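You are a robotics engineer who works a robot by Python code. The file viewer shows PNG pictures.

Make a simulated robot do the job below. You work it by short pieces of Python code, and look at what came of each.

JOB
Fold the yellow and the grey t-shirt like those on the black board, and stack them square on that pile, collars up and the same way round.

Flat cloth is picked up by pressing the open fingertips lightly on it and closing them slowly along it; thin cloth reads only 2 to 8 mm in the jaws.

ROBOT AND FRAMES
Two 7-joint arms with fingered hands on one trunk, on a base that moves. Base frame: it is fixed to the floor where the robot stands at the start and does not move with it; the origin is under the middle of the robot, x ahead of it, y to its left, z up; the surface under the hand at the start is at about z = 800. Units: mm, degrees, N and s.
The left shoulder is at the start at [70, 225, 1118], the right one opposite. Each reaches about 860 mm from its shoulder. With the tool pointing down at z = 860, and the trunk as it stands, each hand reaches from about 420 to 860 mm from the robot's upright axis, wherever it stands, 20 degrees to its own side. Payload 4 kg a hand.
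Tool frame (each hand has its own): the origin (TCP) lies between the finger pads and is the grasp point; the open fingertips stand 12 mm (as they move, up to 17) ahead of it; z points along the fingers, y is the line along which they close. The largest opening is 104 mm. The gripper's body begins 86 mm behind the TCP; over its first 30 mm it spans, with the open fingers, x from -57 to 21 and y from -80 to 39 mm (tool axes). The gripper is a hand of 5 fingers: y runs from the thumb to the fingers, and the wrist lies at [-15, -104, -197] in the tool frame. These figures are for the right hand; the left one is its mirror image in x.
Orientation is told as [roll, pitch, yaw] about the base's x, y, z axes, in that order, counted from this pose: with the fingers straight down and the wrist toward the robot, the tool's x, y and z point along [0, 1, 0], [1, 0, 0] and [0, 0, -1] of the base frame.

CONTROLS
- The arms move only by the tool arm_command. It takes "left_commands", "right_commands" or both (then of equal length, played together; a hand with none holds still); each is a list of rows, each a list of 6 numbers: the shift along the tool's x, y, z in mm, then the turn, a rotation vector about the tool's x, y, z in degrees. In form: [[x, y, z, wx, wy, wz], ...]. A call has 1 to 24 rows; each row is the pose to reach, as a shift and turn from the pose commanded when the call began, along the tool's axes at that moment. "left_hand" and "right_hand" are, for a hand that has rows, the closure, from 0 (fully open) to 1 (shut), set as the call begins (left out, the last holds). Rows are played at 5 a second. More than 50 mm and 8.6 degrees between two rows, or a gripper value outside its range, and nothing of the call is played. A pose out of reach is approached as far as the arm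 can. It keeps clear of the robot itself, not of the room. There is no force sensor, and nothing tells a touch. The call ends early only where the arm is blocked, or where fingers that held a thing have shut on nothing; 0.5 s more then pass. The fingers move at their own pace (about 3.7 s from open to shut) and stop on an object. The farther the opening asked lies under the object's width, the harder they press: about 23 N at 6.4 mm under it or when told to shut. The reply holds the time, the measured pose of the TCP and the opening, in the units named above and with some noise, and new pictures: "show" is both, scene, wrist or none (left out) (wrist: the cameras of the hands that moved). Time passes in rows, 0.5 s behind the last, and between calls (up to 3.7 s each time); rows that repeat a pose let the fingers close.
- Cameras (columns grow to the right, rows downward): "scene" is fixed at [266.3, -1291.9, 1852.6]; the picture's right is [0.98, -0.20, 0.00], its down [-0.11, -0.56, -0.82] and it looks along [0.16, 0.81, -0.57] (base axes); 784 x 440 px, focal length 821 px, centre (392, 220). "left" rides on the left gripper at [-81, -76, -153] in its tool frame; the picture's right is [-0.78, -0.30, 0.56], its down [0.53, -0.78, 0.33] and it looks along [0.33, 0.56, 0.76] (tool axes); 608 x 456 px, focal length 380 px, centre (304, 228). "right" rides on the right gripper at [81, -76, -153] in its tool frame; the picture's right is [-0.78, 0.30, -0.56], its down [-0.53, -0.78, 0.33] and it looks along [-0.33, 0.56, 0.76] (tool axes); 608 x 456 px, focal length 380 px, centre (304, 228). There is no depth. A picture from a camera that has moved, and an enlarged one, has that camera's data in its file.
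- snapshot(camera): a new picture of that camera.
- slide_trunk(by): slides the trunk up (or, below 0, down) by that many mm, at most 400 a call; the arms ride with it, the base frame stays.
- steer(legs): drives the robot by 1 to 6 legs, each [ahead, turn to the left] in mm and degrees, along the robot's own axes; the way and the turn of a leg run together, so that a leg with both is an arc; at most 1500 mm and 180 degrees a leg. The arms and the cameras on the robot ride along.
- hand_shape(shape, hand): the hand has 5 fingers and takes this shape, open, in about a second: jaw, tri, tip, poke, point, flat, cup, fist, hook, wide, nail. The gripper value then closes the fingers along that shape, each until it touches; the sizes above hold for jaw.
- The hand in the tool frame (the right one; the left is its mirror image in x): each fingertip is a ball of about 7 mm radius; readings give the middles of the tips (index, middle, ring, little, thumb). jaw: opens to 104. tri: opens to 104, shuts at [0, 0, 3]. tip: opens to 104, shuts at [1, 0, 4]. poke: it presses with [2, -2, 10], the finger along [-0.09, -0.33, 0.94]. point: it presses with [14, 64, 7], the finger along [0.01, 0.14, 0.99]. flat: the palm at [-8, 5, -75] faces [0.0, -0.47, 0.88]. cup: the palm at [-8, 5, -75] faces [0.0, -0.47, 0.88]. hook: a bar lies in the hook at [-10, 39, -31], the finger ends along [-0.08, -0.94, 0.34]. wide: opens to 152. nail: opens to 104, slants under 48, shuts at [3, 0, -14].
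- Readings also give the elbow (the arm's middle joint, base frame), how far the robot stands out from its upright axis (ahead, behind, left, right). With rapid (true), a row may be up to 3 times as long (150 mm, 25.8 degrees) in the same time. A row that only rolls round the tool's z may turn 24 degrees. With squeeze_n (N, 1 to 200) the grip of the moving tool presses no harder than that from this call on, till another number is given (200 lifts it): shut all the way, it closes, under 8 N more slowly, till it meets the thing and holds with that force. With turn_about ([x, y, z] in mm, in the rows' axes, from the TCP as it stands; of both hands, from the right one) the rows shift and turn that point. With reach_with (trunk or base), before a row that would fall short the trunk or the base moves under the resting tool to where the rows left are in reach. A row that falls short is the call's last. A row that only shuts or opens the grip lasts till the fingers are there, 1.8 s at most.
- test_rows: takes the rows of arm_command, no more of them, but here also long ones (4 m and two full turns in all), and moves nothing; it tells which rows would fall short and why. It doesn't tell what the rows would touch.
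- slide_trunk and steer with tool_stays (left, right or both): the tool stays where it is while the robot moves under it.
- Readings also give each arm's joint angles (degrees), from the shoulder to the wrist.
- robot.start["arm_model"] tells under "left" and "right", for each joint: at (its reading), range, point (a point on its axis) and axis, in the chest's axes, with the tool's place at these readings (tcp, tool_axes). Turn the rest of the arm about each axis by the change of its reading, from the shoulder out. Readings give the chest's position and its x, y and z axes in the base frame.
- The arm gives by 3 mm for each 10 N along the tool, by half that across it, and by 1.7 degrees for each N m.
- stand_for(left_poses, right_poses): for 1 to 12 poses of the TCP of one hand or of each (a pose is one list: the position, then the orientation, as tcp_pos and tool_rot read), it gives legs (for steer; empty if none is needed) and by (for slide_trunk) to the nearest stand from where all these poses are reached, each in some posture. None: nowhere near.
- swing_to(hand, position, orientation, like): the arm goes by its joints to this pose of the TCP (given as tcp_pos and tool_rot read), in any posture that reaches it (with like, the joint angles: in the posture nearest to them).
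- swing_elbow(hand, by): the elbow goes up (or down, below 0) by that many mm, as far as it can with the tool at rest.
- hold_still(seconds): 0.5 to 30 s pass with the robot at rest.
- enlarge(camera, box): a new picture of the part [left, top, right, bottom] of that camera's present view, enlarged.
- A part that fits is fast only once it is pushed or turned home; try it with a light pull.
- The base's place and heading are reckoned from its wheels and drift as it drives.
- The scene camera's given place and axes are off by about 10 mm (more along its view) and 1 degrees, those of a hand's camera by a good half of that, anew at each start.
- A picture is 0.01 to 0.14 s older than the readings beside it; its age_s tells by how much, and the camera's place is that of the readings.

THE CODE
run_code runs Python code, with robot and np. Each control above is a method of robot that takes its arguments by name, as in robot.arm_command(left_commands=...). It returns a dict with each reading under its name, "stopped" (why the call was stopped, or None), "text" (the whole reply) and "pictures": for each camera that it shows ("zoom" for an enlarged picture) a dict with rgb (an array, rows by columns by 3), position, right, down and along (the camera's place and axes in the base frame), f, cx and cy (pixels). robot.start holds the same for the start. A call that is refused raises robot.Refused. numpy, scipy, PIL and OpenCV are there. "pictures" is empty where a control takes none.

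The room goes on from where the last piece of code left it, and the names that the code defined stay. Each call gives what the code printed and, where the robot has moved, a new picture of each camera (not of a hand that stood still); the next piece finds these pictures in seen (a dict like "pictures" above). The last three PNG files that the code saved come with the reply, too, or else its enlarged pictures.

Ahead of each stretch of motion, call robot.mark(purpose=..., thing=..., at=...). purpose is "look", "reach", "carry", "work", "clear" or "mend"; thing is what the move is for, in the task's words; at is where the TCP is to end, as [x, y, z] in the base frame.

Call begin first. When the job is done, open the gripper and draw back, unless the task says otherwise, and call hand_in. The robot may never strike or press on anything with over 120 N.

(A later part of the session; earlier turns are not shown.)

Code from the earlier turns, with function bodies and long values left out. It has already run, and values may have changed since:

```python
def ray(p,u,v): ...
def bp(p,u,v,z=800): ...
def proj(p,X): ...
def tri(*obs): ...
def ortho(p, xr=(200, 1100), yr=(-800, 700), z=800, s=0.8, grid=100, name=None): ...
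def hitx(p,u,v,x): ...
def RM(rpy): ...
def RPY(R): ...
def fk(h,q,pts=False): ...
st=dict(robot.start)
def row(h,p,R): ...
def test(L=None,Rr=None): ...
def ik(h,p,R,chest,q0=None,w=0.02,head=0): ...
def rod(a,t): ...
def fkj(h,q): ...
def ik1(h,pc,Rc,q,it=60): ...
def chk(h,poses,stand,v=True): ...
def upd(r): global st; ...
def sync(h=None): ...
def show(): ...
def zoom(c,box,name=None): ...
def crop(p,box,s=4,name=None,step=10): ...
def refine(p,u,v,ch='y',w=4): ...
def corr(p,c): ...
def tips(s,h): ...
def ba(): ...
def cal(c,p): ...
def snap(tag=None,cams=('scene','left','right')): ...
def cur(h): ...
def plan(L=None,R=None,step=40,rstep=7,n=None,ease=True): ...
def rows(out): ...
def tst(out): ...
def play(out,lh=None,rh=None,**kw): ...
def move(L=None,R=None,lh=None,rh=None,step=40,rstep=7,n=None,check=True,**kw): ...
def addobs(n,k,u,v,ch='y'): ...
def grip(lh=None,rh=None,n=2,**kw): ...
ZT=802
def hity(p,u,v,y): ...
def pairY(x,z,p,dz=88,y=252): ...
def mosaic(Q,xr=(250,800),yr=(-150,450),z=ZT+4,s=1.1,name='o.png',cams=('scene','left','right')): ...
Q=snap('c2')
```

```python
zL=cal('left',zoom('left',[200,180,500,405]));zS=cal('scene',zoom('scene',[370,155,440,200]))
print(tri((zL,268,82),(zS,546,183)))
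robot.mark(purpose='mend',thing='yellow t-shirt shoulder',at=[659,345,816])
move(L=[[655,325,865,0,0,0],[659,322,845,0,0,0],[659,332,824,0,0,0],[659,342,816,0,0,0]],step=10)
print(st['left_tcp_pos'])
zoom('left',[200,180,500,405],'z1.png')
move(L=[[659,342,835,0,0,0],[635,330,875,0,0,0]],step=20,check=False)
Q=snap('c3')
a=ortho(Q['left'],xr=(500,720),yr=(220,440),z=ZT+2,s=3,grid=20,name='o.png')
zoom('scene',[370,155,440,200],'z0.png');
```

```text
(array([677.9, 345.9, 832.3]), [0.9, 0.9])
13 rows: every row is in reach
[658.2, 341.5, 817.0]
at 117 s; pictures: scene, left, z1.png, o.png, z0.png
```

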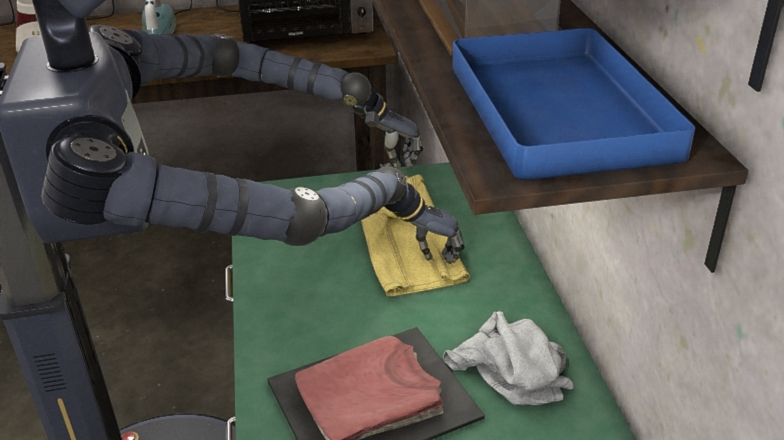

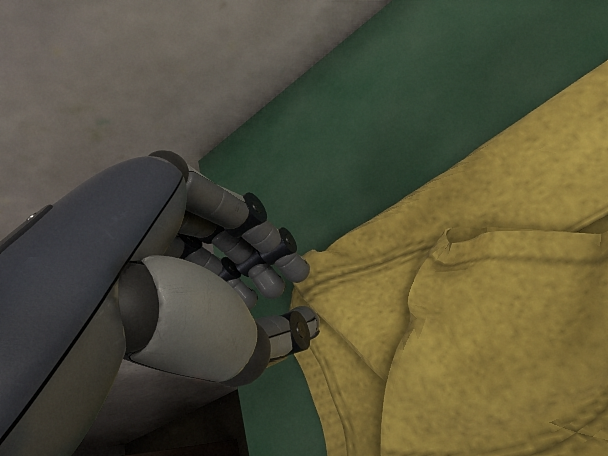

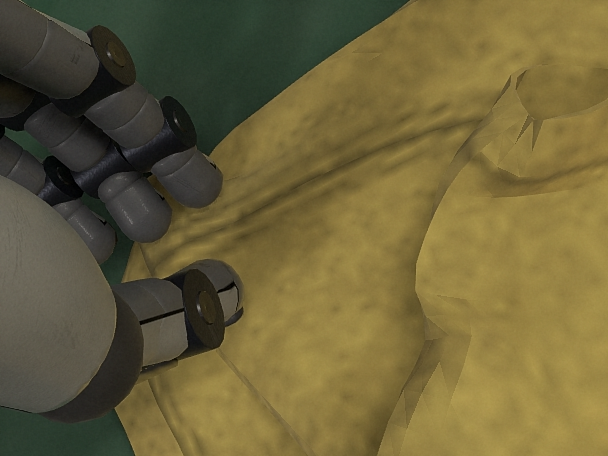

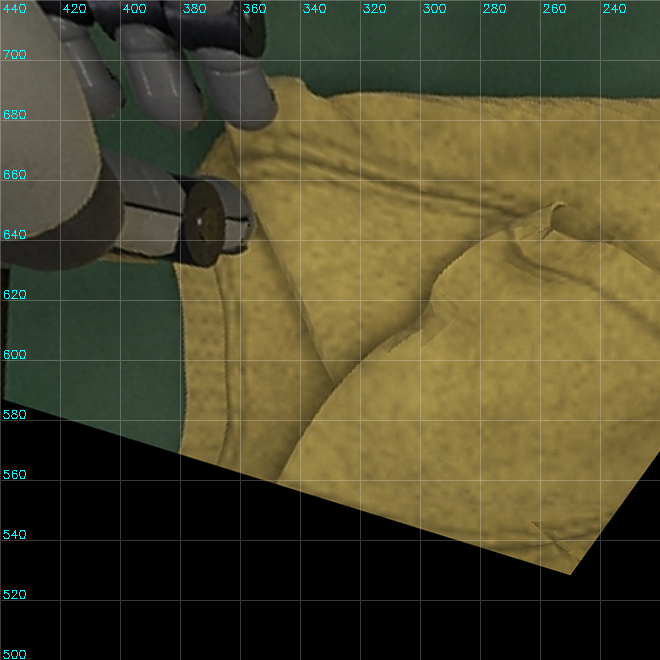

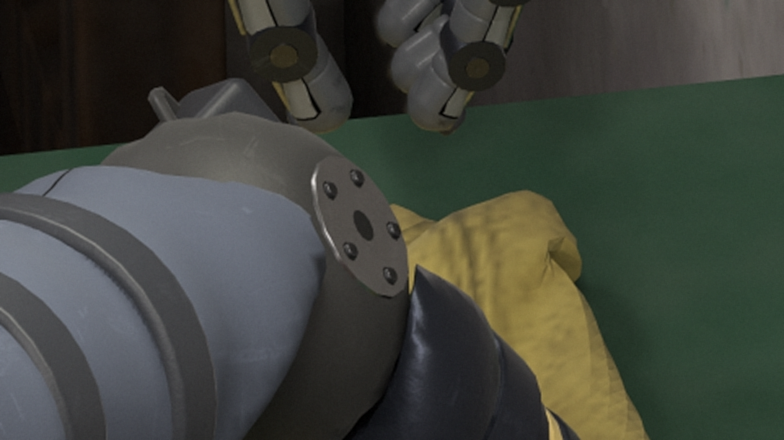

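```python
LP=[[595,-20,812,0,0,-85],[595,20,920,0,0,-85],[595,170,1000,0,0,-85],[597,300,920,0,0,-85],[597,375,830,0,0,-85],[590,280,830,0,0,-85],[500,100,830,0,0,10]]
for stand in([-28,0,1247,0],[-28,0,1150,0],[-28,0,1080,0],[0,0,1150,0]):
    print(stand,chk('left',LP,stand,0))
chk('left',LP,[-28,0,1130,0])
RP=[[610,100,812,0,0,10],[560,50,1060,0,0,10],[520,-300,1075,0,0,16],[330,-355,860,0,-30,16],[330,-355,860,0,0,16]]
for stand in([-28,0,1247,0],[-28,0,1130,0],[-130,0,1130,0],[-130,0,1200,0]):
    print(stand,chk('right',RP,stand,0))
```

```text
[-28, 0, 1247, 0] [25, 38, 36, 32, -76, 37, 33]
[-28, 0, 1150, 0] [32, 40, 30, 27, 25, 34, 27]
[-28, 0, 1080, 0] [35, 37, 25, 23, 22, 30, 27]
[0, 0, 1150, 0] [37, 43, 32, 29, 28, 36, 24]
l [595, -20, 812, 0, 0, -85] margin 33 [ 67.  10. -66.  54.  88. -67. -52.] el [ 347.  264. 1009.] wr [ 601.   85. 1009.]
l [595, 20, 920, 0, 0, -85] margin 40 [ 76.  18. -65.  62.  95. -75. -46.] el [ 355.  307. 1063.] wr [ 601.  125. 1117.]
l [595, 170, 1000, 0, 0, -85] margin 29 [ 84.  34. -65.  64. 107. -86. -55.] el [ 326.  392. 1111.] wr [ 601.  275. 1197.]
l [597, 300, 920, 0, 0, -85] margin 26 [ 76.  42. -63.  54. 107. -89. -74.] el [ 296.  430. 1078.] wr [ 603.  405. 1117.]
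l [597, 375, 830, 0, 0, -85] margin 24 [ 70.  38. -56.  33. 101. -91. -95.] el [ 300.  414. 1048.] wr [ 603.  480. 1027.]
l [590, 280, 830, 0, 0, -85] margin 33 [ 65.  39. -58.  55. 102. -82. -77.] el [ 287.  422. 1028.] wr [ 596.  385. 1027.]
l [500, 100, 830, 0, 0, 10] margin 27 [ 70.  34. -85. 113.  35. -88.  88.] el [ 308.  395. 1033.] wr [ 394.   97. 1027.]
[-28, 0, 1247, 0] [16, 36, 34, 23, 17]
[-28, 0, 1130, 0] [22, 35, 36, 7, 6]
[-130, 0, 1130, 0] [-38, 24, 38, 18, 23]
[-130, 0, 1200, 0] [-52, 26, 43, 26, 27]
at 117 s; pictures: none, as the robot has not moved
```

```python
robot.mark(purpose='reach',thing='yellow t-shirt hem',at=[594,-18,812])
move(L=[[630,300,910,0,0,-10],[605,170,950,0,0,-45],[594,-15,962,0,0,-86]],R=[[635,30,870,0,0,0],[520,-110,980,0,0,0],[410,-230,1040,0,0,0]],lh=0.64,rh=0.5,step=42,rstep=8)
upd(robot.slide_trunk(by=-100));sync()
show()
Q=snap('h0')
ortho(Q['scene'],xr=(420,760),yr=(-150,450),z=ZT+8,s=1.5,grid=50,name='o1.png');
ortho(Q['left'],xr=(460,740),yr=(-120,120),z=ZT+6,s=3,grid=20,name='o.png');
zoom('scene',[330,160,490,310],'z1.png');
```

```text
14 rows: every row is in reach
left [593.4, -15.6, 863.8] [0.0, 0.1, -85.7] w 37.1 cmd [593.4 -15.6 863.8] q [ 73.  13. -73.  57.  96. -66. -50.]
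right [409.0, -229.9, 941.5] [0.0, -0.1, -0.1] w 52.5 cmd [ 409.  -229.9  941.5] q [ 83.  69. -84. 139.  52. -79.  72.]
base [-29.7, -1.0, -0.3] chest [-28.6, -0.1, 1148.0] t 122.7
at 123 s; pictures: scene, right, left, o1.png, o.png, z1.png
```

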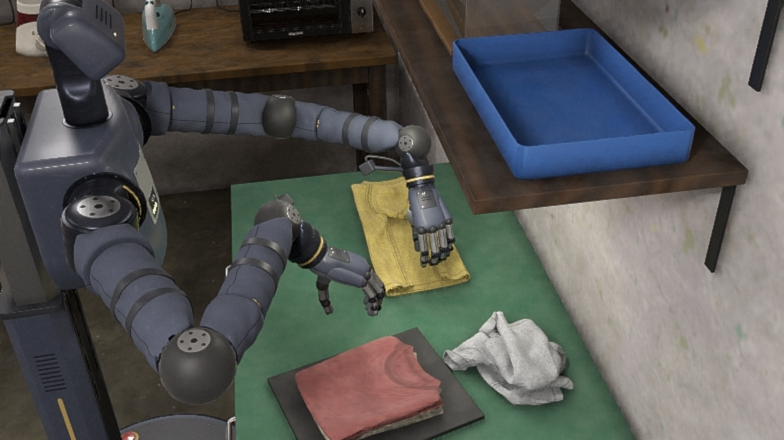

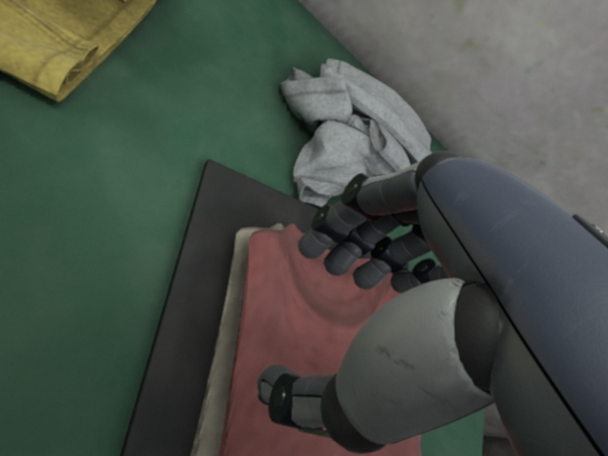

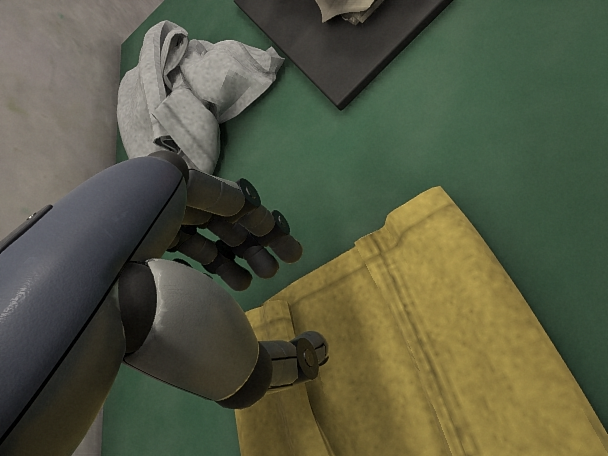

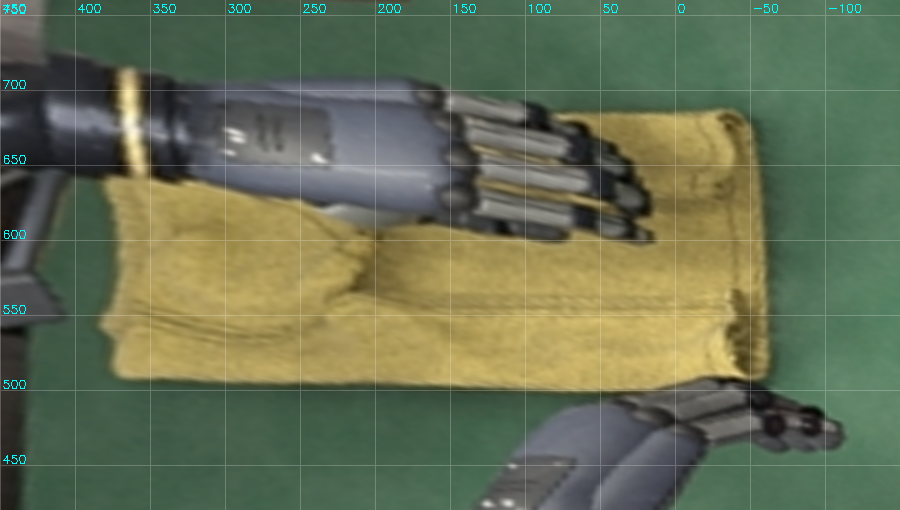

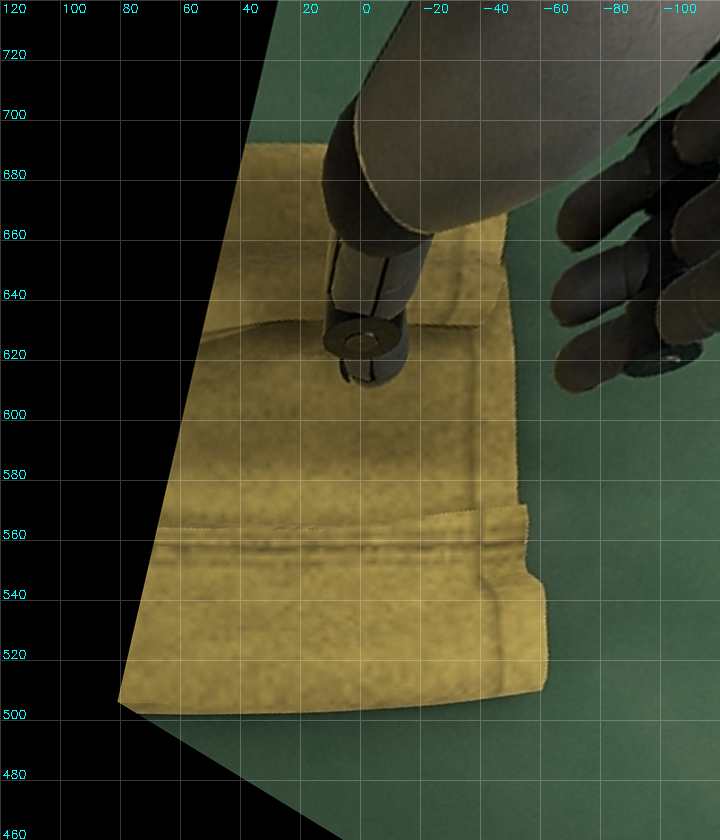

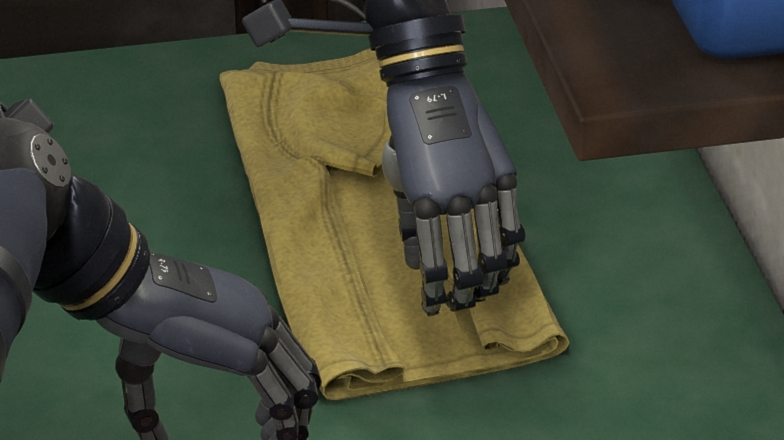

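```python
move(L=[[593,-19,828,0,0,-89],[593,-19,810,0,0,-89]],step=14,check=False)
print(st['left_tcp_pos'])
Lr=[[593,-19+min(17,3.2*(i+1)),810,0,0,-89] for i in range(9)]
play({'left':np.array(Lr,float)},1,None,squeeze_n=20)
show()
zoom('left',[200,200,480,410],'z0.png');zoom('scene',[370,245,480,305],'z1.png');
```

```text
[593.1, -19.3, 813.3]
left [592.7, -3.8, 813.4] [0.1, -0.1, -89.5] w 1.4 cmd [593.  -2. 810.] q [ 68.  12. -71.  51.  97. -66. -60.]
right [408.3, -230.1, 941.1] [0.0, -0.1, -0.1] w 52.5 cmd [ 409.  -229.9  941.5] q [ 83.  69. -84. 139.  52. -79.  72.]
base [-29.7, -1.0, -0.3] chest [-29.4, -0.6, 1147.9] t 126.6
at 127 s; pictures: scene, left, z0.png, z1.png
```

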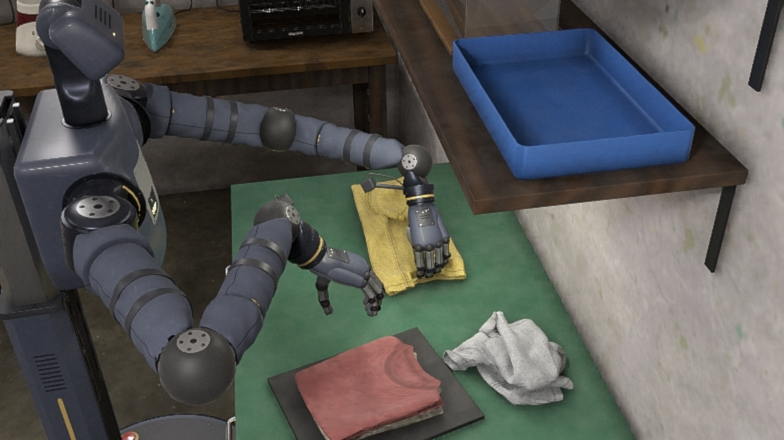

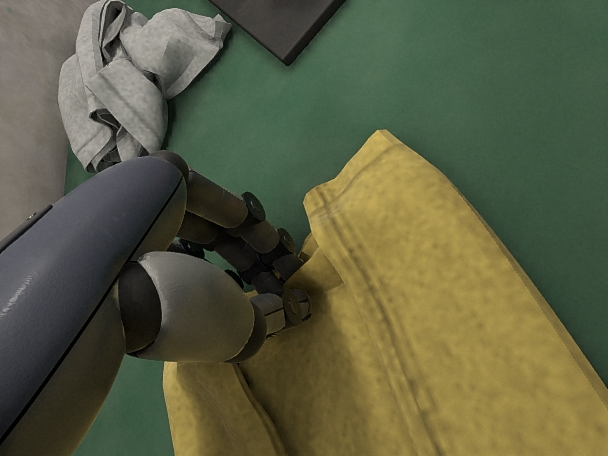

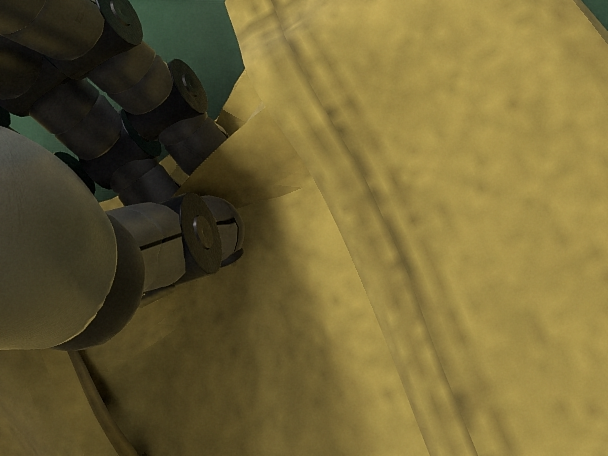

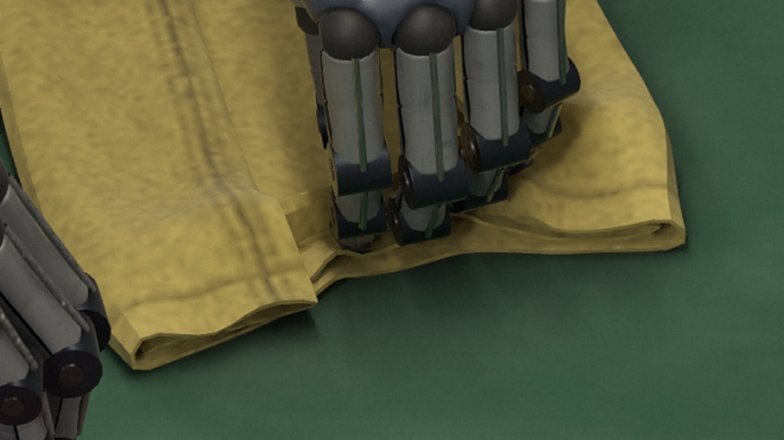

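```python
robot.mark(purpose='work',thing='yellow t-shirt',at=[597,335,838])
move(L=[[593,0,850,0,0,-89],[593,25,905,0,0,-89]],step=16)
show()
zoom('scene',[340,200,490,305],'z1.png');
```

```text
9 rows: every row is in reach
left [593.5, 25.9, 904.0] [-0.1, 0.1, -89.4] w 1.5 cmd [593.  25. 905.] q [ 76.  18. -70.  60.  99. -73. -54.]
right [409.2, -229.9, 940.7] [0.0, 0.0, -0.1] w 52.5 cmd [ 409.  -229.9  941.5] q [ 83.  69. -84. 139.  52. -79.  72.]
base [-29.7, -1.0, -0.3] chest [-28.2, -0.2, 1147.1] t 128.8
at 129 s; pictures: scene, left, z1.png
```

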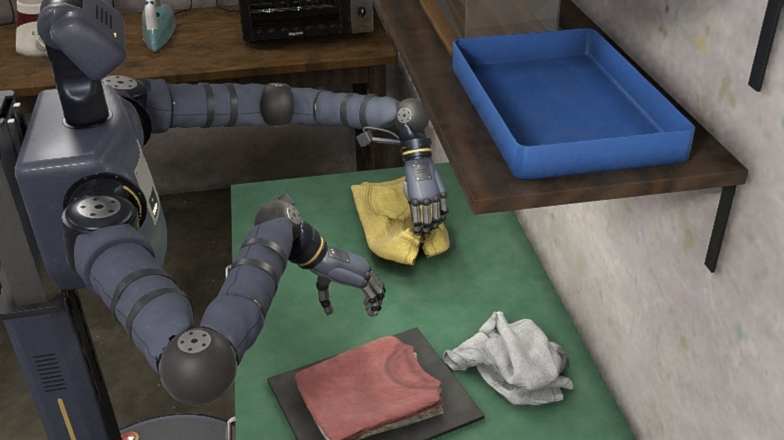

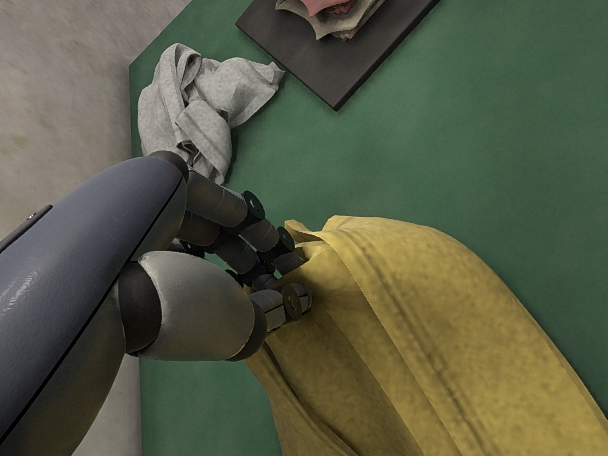

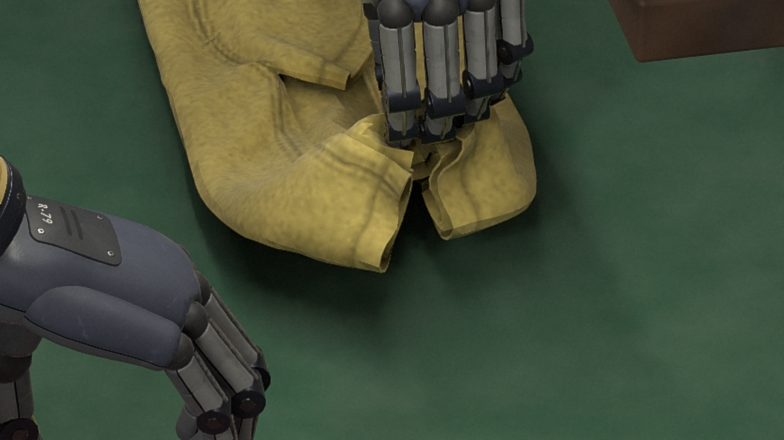

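```python
move(L=[[594,90,960,0,0,-89],[595,180,988,0,0,-88],[596,262,952,0,0,-87],[597,310,895,0,0,-86]],step=22)
show()
Q=snap('h1')
zoom('scene',[320,130,480,270],'z1.png');
```

```text
18 rows: every row is in reach
left [599.1, 310.7, 892.8] [0.2, 0.0, -86.4] w 1.5 cmd [597. 310. 895.] q [ 73.  40. -62.  49. 106. -87. -81.]
right [409.3, -229.7, 940.7] [0.0, -0.1, -0.1] w 52.5 cmd [ 409.  -229.9  941.5] q [ 82.  69. -84. 139.  52. -79.  72.]
base [-29.7, -1.0, -0.3] chest [-28.1, -0.0, 1148.2] t 133.3
at 133 s; pictures: scene, left, z1.png
```

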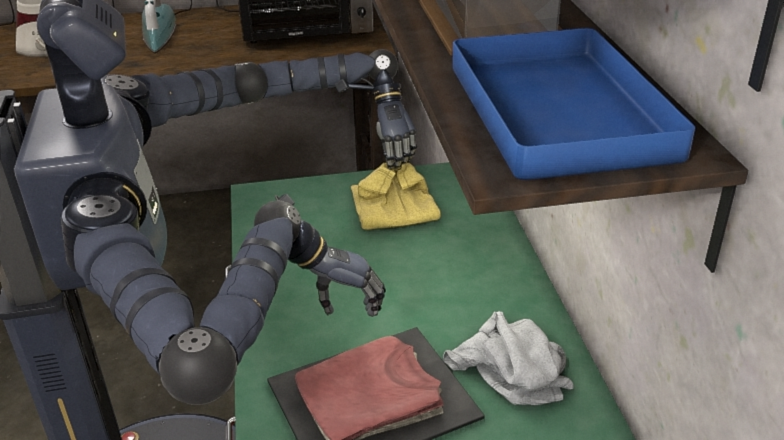

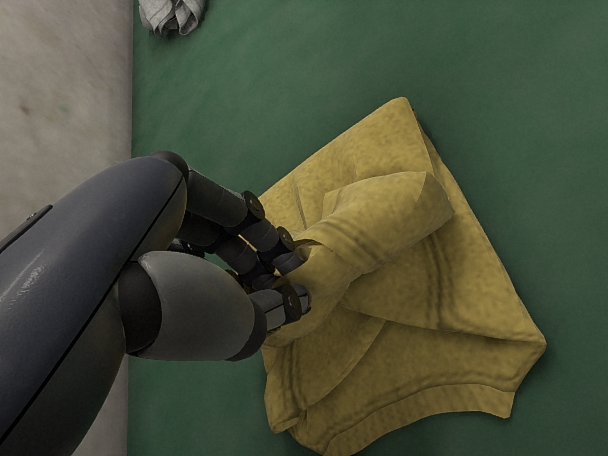

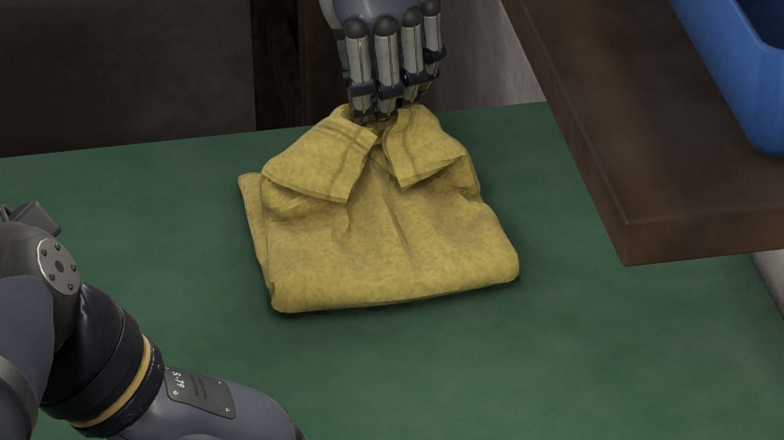

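```python
zS=cal('scene',zoom('scene',[320,130,480,270]))
print(bp(zS,276,308,810),bp(zS,517,275,810),bp(zS,240,178,810))
L=Q['left'];print(bp(L,405,98,812),bp(L,510,417,804),bp(L,545,343,808),bp(L,320,455,804))
move(L=[[597,330,868,0,0,-86],[597,340,842,0,0,-86]],step=12)
Q=snap('h2')
zS=cal('scene',zoom('scene',[330,150,470,245],'z1.png'))
ortho(Q['left'],xr=(460,740),yr=(120,440),z=ZT+12,s=2.5,grid=20,name='o.png');
print(bp(Q['left'],405,98,812))
```

```text
[505.2 184.  810. ] [681.9 184.  810. ] [510.  362.5 810. ]
[505.6 172.  812. ] [544.9 387.1 804. ] [511.9 361.1 808. ] [662.7 375.9 804. ]
8 rows: every row is in reach
[506.6 249.7 812. ]
at 135 s; pictures: scene, left, z1.png, o.png
```

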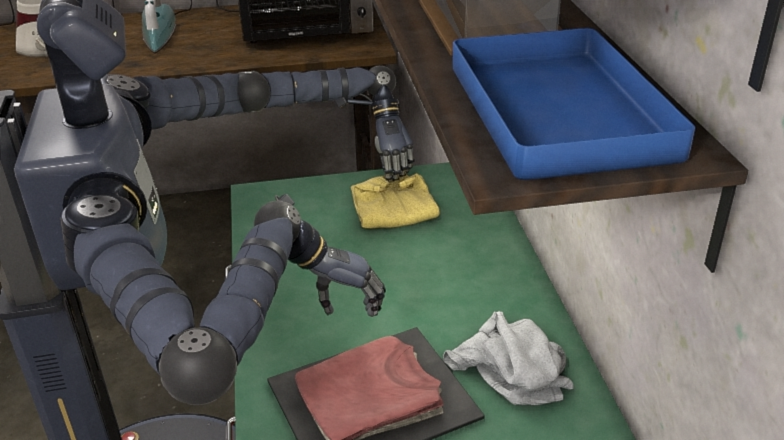

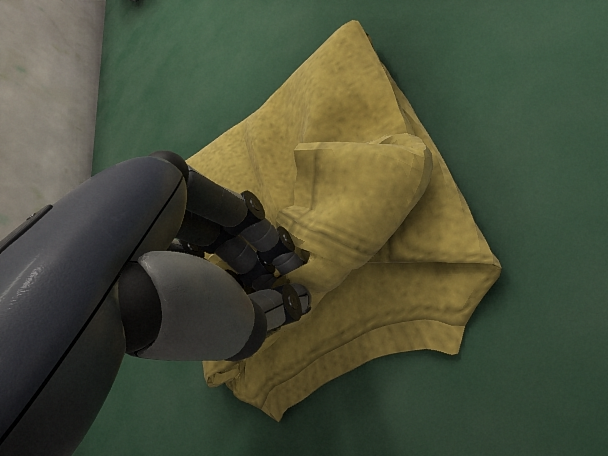

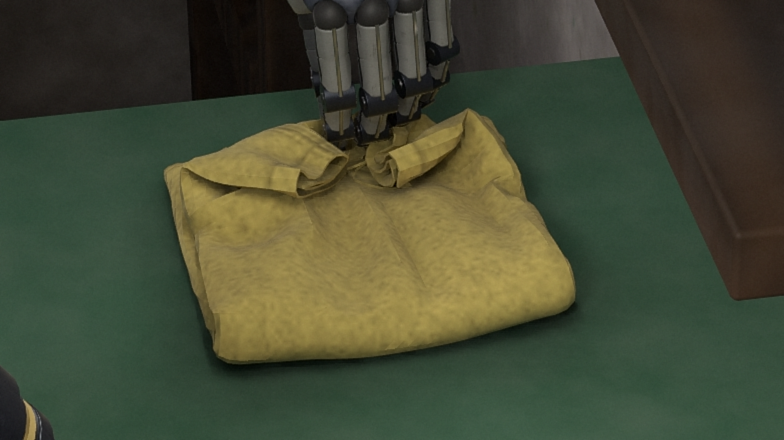

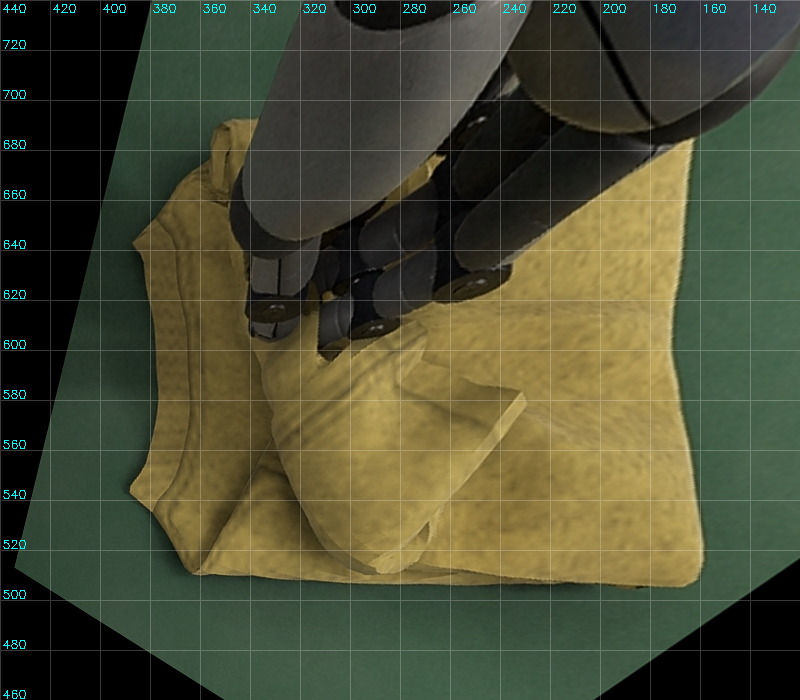

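```python
robot.mark(purpose='clear',thing='yellow t-shirt',at=[596,340,900])
Lr=[[597,338,838,0,0,-86],[597,339,834,0,0,-86],[597,343,832,0,0,-86],[597,348,831,0,0,-86],[597,354,830,0,0,-86],[597,362,829,0,0,-86],[597,371,828,0,0,-86],[597,380,828,0,0,-86],[597,386,830,0,0,-86],[597,385,850,0,0,-86],[597,370,880,0,0,-82],[597,345,900,0,0,-76]]
o={'left':np.array(Lr,float)}
if tst(o): play(o,0.8,None)
show()
Q=snap('h3')
zS=cal('scene',zoom('scene',[340,160,450,235],'z1.png'))
ortho(Q['left'],xr=(460,740),yr=(120,440),z=ZT+22,s=2.5,grid=20,name='o.png');
```

```text
12 rows: every row is in reach
left [598.8, 344.8, 898.2] [0.1, 0.0, -76.2] w 20.7 cmd [597. 345. 900.] q [ 72.  46. -62.  52. 107. -83. -74.]
right [409.3, -230.0, 940.7] [0.0, 0.0, -0.1] w 52.5 cmd [ 409.  -229.9  941.5] q [ 83.  69. -84. 139.  52. -79.  72.]
base [-29.7, -1.0, -0.3] chest [-28.1, -0.3, 1148.0] t 138.0
at 138 s; pictures: scene, left, z1.png, o.png
```

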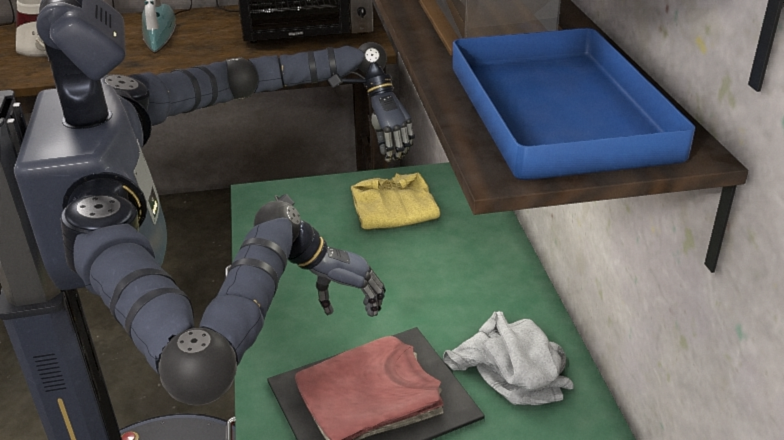

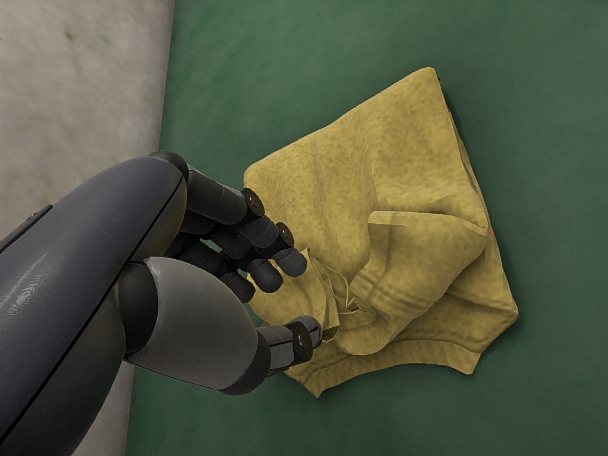

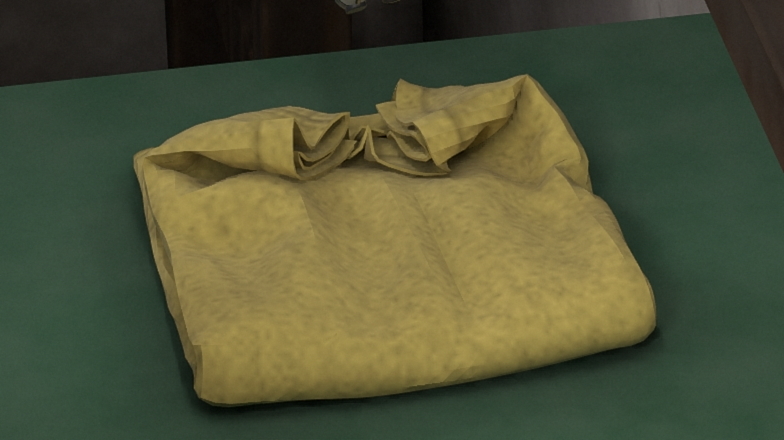

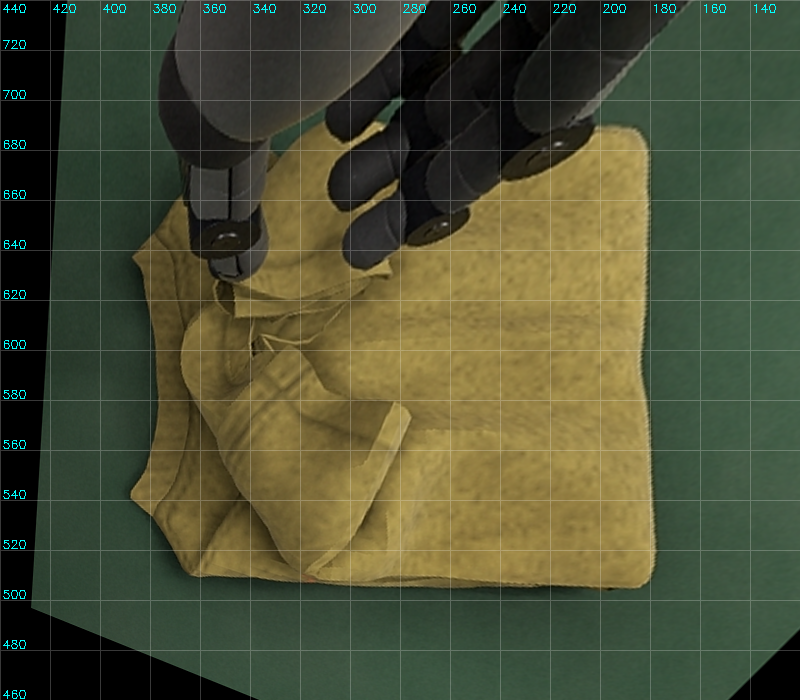

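```python
zL=cal('left',zoom('left',[270,180,530,375],'z0.png'))
zS=cal('scene',zoom('scene',[350,168,434,208],'z1.png'))
```

```text
at 138 s; pictures: z0.png, z1.png
```

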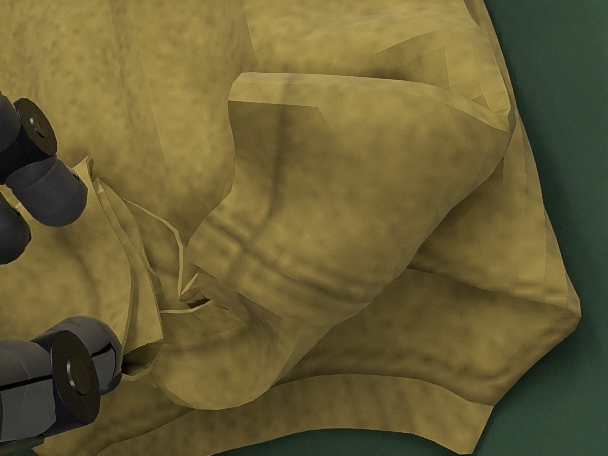

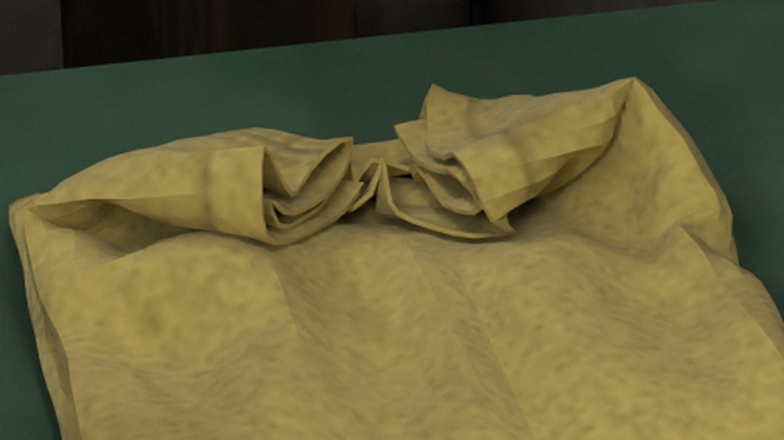

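```python
print('near corner top',tri((zL,228,99),(zS,263,147)))
print('near corner mid',tri((zL,243,73),(zS,262,196)))
print('near hinge out',tri((zL,509,132),(zS,28,207)))
print('near seam',tri((zL,186,249),(zS,351,138)))
print('centre',tri((zL,181,296),(zS,380,158)))
print('far seam',tri((zL,162,342),(zS,395,125)),tri((zL,125,376),(zS,433,84)))
print('far corner',tri((zL,88,157),(zS,493,222)))
for z in(830,840,850): print(z,bp(zS,455,153,z),bp(zS,633,78,z),bp(zS,300,250,z-10))
```

```text
near corner top (array([565.4, 300.5, 857.5]), [1.3, 1.3])
near corner mid (array([562.9, 290.6, 849.4]), [1.2, 1.2])
near hinge out (array([508.8, 323. , 834.4]), [1.2, 1.2])
near seam (array([593. , 328.5, 839.4]), [1.0, 1.0])
centre (array([602.3, 336.9, 827.3]), [1.3, 1.3])
far seam (array([609. , 348.5, 829.6]), [1.5, 1.5]) (array([619.9, 356.2, 835.2]), [0.5, 0.5])
far corner (array([621.6, 289.5, 834.3]), [1.7, 1.7])
830 [619.2 329.4 830. ] [672.1 354.6 830. ] [574.4 309.  820. ]
840 [615.8 313.5 840. ] [668.2 338.4 840. ] [571.5 293.4 830. ]
850 [612.5 297.5 850. ] [664.3 322.2 850. ] [568.5 277.8 840. ]
at 138 s; pictures: none, as the robot has not moved
```

```python
def tcp_for(pt,rpy,off): return list(np.array(pt,float)-RM(rpy)@np.array(off,float))+list(rpy)
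H=np.array([535,340]);nn=np.array([-0.45,0.89])
arc=[(-76,868),(-74,838),(-56,838),(-42,848),(-25,858),(0,861),(20,851),(34,835),(46,820)]
W=[tcp_for([*(H+s*nn),z],[0,0,-63],[8,41,4]) for s,z in arc]
robot.mark(purpose='work',thing='yellow t-shirt hem corner',at=W[-1][:3])
move(L=W[:2],lh=0.35,step=16)
zoom('scene',[340,150,450,225],'z0.png')
move(L=W[2:],step=11)
show()
Q=snap('w1')
zoom('scene',[340,150,450,225],'z1.png');
```

```text
9 rows: every row is in reach
15 rows: every row is in reach
left [491.2, 414.8, 822.3] [0.1, 0.0, -63.2] w 67.3 cmd [488.6 413.8 824. ] q [ 53.  70. -63.  78. 114. -62. -68.]
right [409.2, -229.6, 940.9] [0.0, -0.1, -0.1] w 52.5 cmd [ 409.  -229.9  941.5] q [ 83.  69. -84. 139.  53. -79.  72.]
base [-29.7, -1.0, -0.3] chest [-28.2, 0.1, 1146.8] t 143.6
at 144 s; pictures: scene, left, z0.png, z1.png
```

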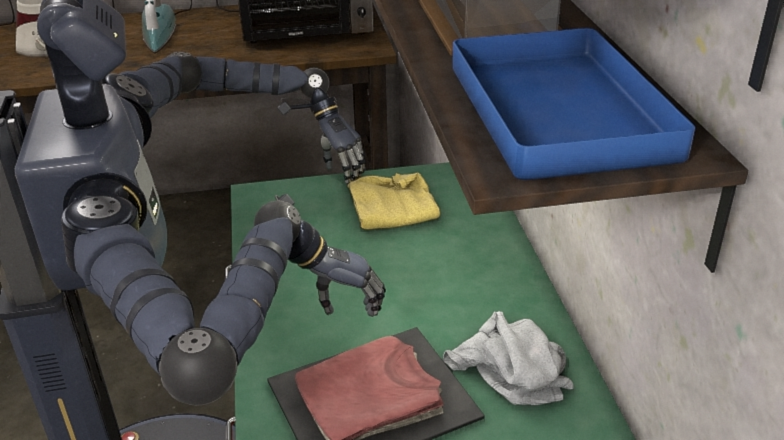

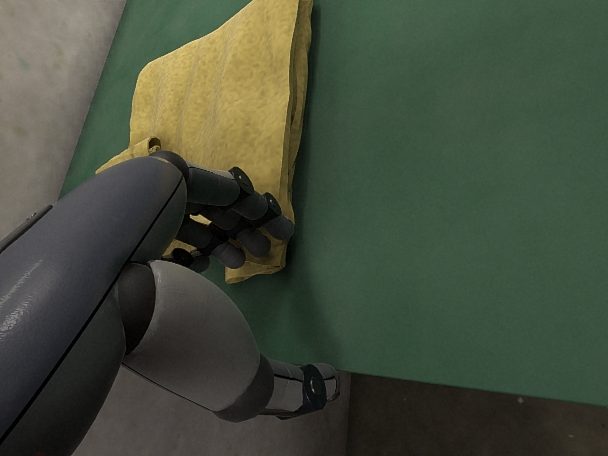

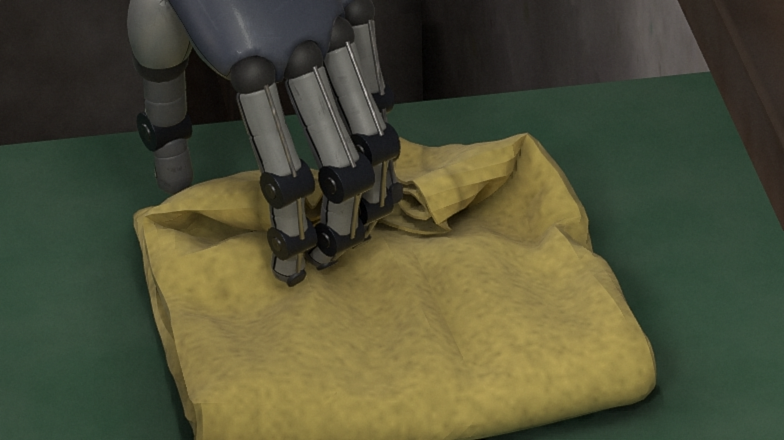

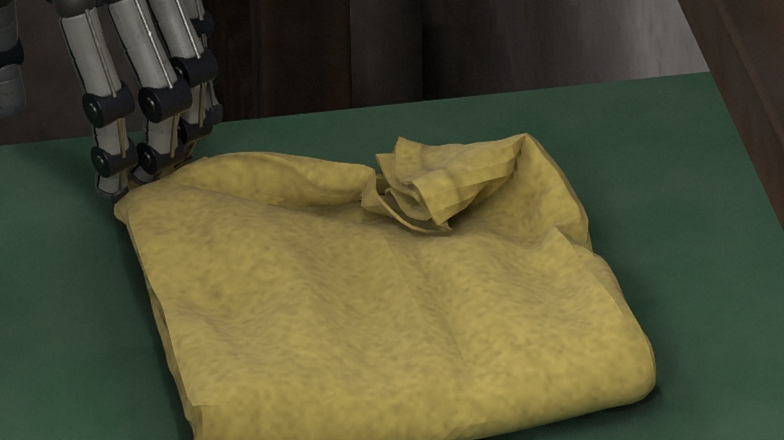

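```python
H2=np.array([649,347]);n2=np.array([0.42,0.9])
arc=[(-80,868),(-76,832),(-56,832),(-42,843),(-25,855),(0,860),(18,851),(30,836),(42,821)]
W=[tcp_for([*(H2+s*n2),z],[0,-12,-5],[0,-41,3]) for s,z in arc]
robot.mark(purpose='work',thing='yellow t-shirt hem corner',at=W[-1][:3])
move(L=[[490,412,850,0,0,-62],[540,380,900,0,-4,-45],[620,300,900,0,-10,-15]]+W[:2],step=28)
Q=snap('w2')
zoom('scene',[340,150,450,225],'z0.png')
o=plan(L=W[2:],step=11);tst(o)
```

```text
14 rows: every row is in reach
15 rows: every row is in reach
at 147 s; pictures: scene, left, z0.png
```

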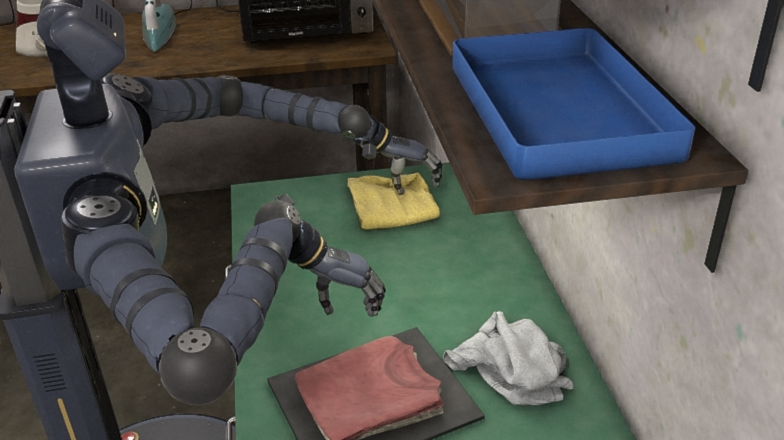

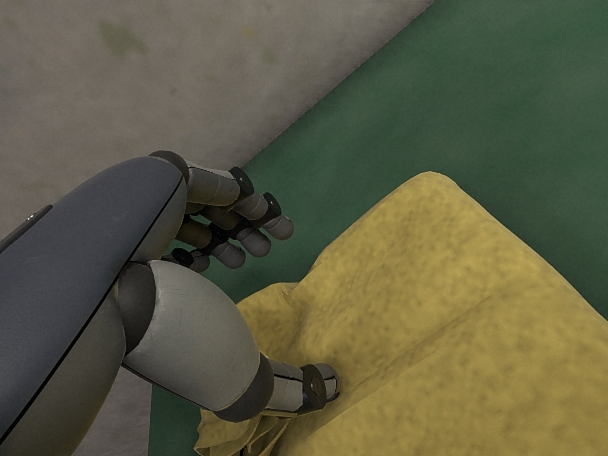

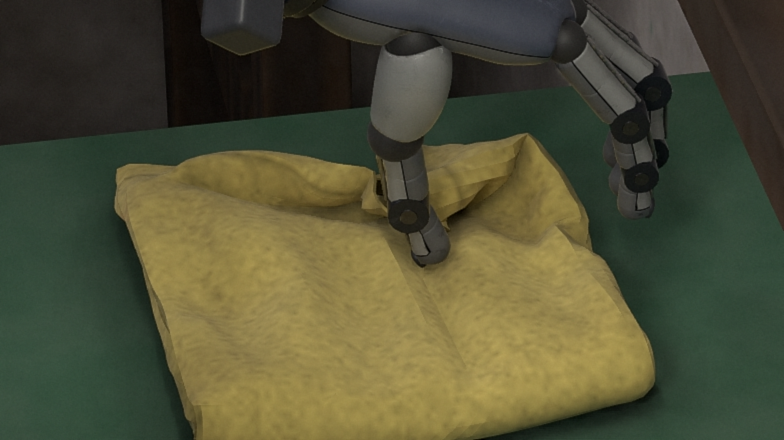

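```python
play(o)
e=W[-1]
move(L=[[e[0],e[1],e[2]+25,0,-12,-5],[650,350,900,0,-6,-25],[610,330,915,0,0,-45]],step=28)
show()
Q=snap('w3')
zoom('scene',[340,150,450,235],'z1.png');
ortho(Q['left'],xr=(460,740),yr=(120,440),z=ZT+16,s=2.5,grid=20,name='o.png');
```

```text
9 rows: every row is in reach
left [612.0, 329.9, 913.7] [-0.1, 0.0, -45.2] w 67.3 cmd [610. 330. 915.] q [ 71.  53. -64.  72.  96. -64. -34.]
right [409.3, -229.8, 940.6] [0.0, 0.0, -0.1] w 52.5 cmd [ 409.  -229.9  941.5] q [ 83.  69. -84. 139.  52. -79.  72.]
base [-29.7, -1.0, -0.3] chest [-28.1, -0.2, 1147.2] t 154.1
at 154 s; pictures: scene, left, z1.png, o.png
```

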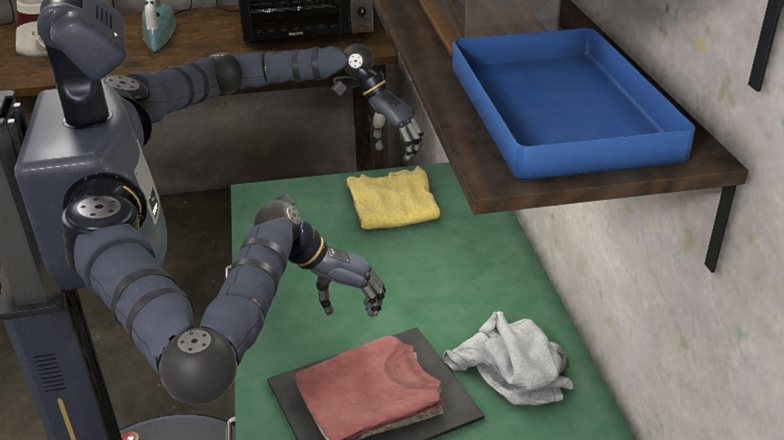

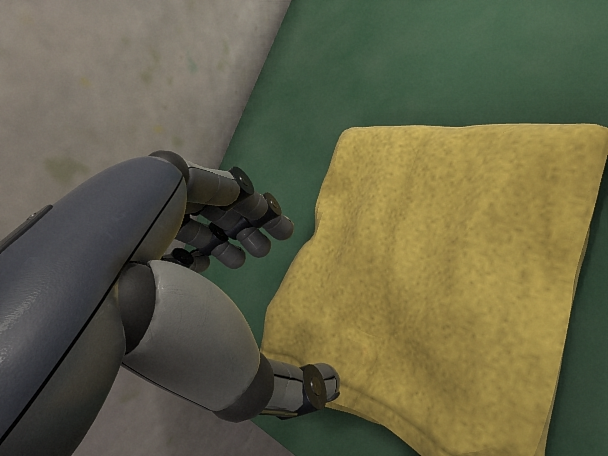

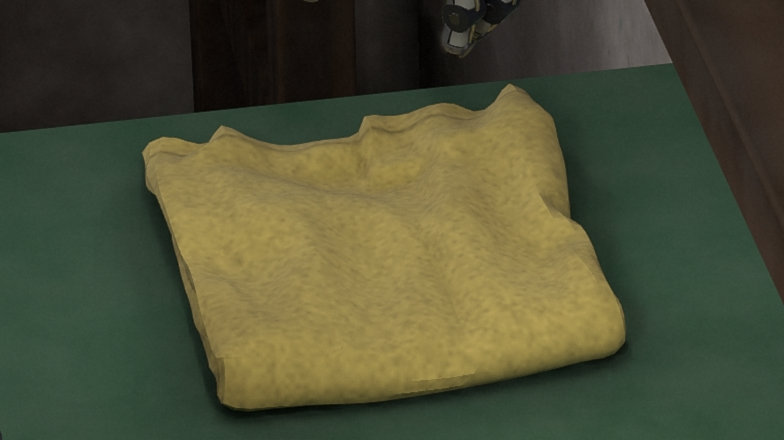

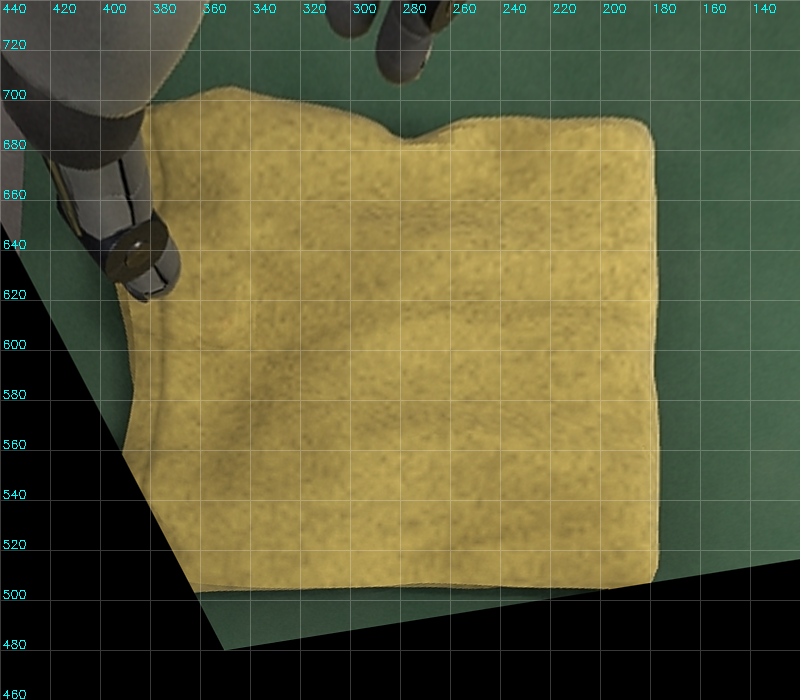

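```python
robot.mark(purpose='work',thing='yellow t-shirt',at=[490,150,817])
move(L=[[594,285,870,0,0,-86],[592,282,840,0,0,-90],[592,282,817,0,0,-90]],lh=0.05,step=14,rstep=6)
print(st['left_tcp_pos'],st['left_width'])
zoom('scene',[330,140,460,235],'z0.png')
move(L=[[560,240,817,0,0,-62],[490,150,817,0,0,2]],step=12,rstep=5)
show()
zoom('scene',[280,150,460,285],'z1.png');
```

```text
13 rows: every row is in reach
[593.6, 281.9, 818.1] 95.0
21 rows: every row is in reach
left [492.5, 151.2, 817.6] [0.1, -0.4, 1.6] w 93.8 cmd [490. 150. 817.] q [ 53.  44. -70. 116.  28. -80.  70.]
right [408.9, -229.8, 940.6] [0.0, -0.1, -0.1] w 52.5 cmd [ 409.  -229.9  941.5] q [ 83.  69. -84. 139.  52. -79.  72.]
base [-29.7, -1.0, -0.3] chest [-28.4, -0.1, 1147.2] t 161.7
at 162 s; pictures: scene, left, z0.png, z1.png
```

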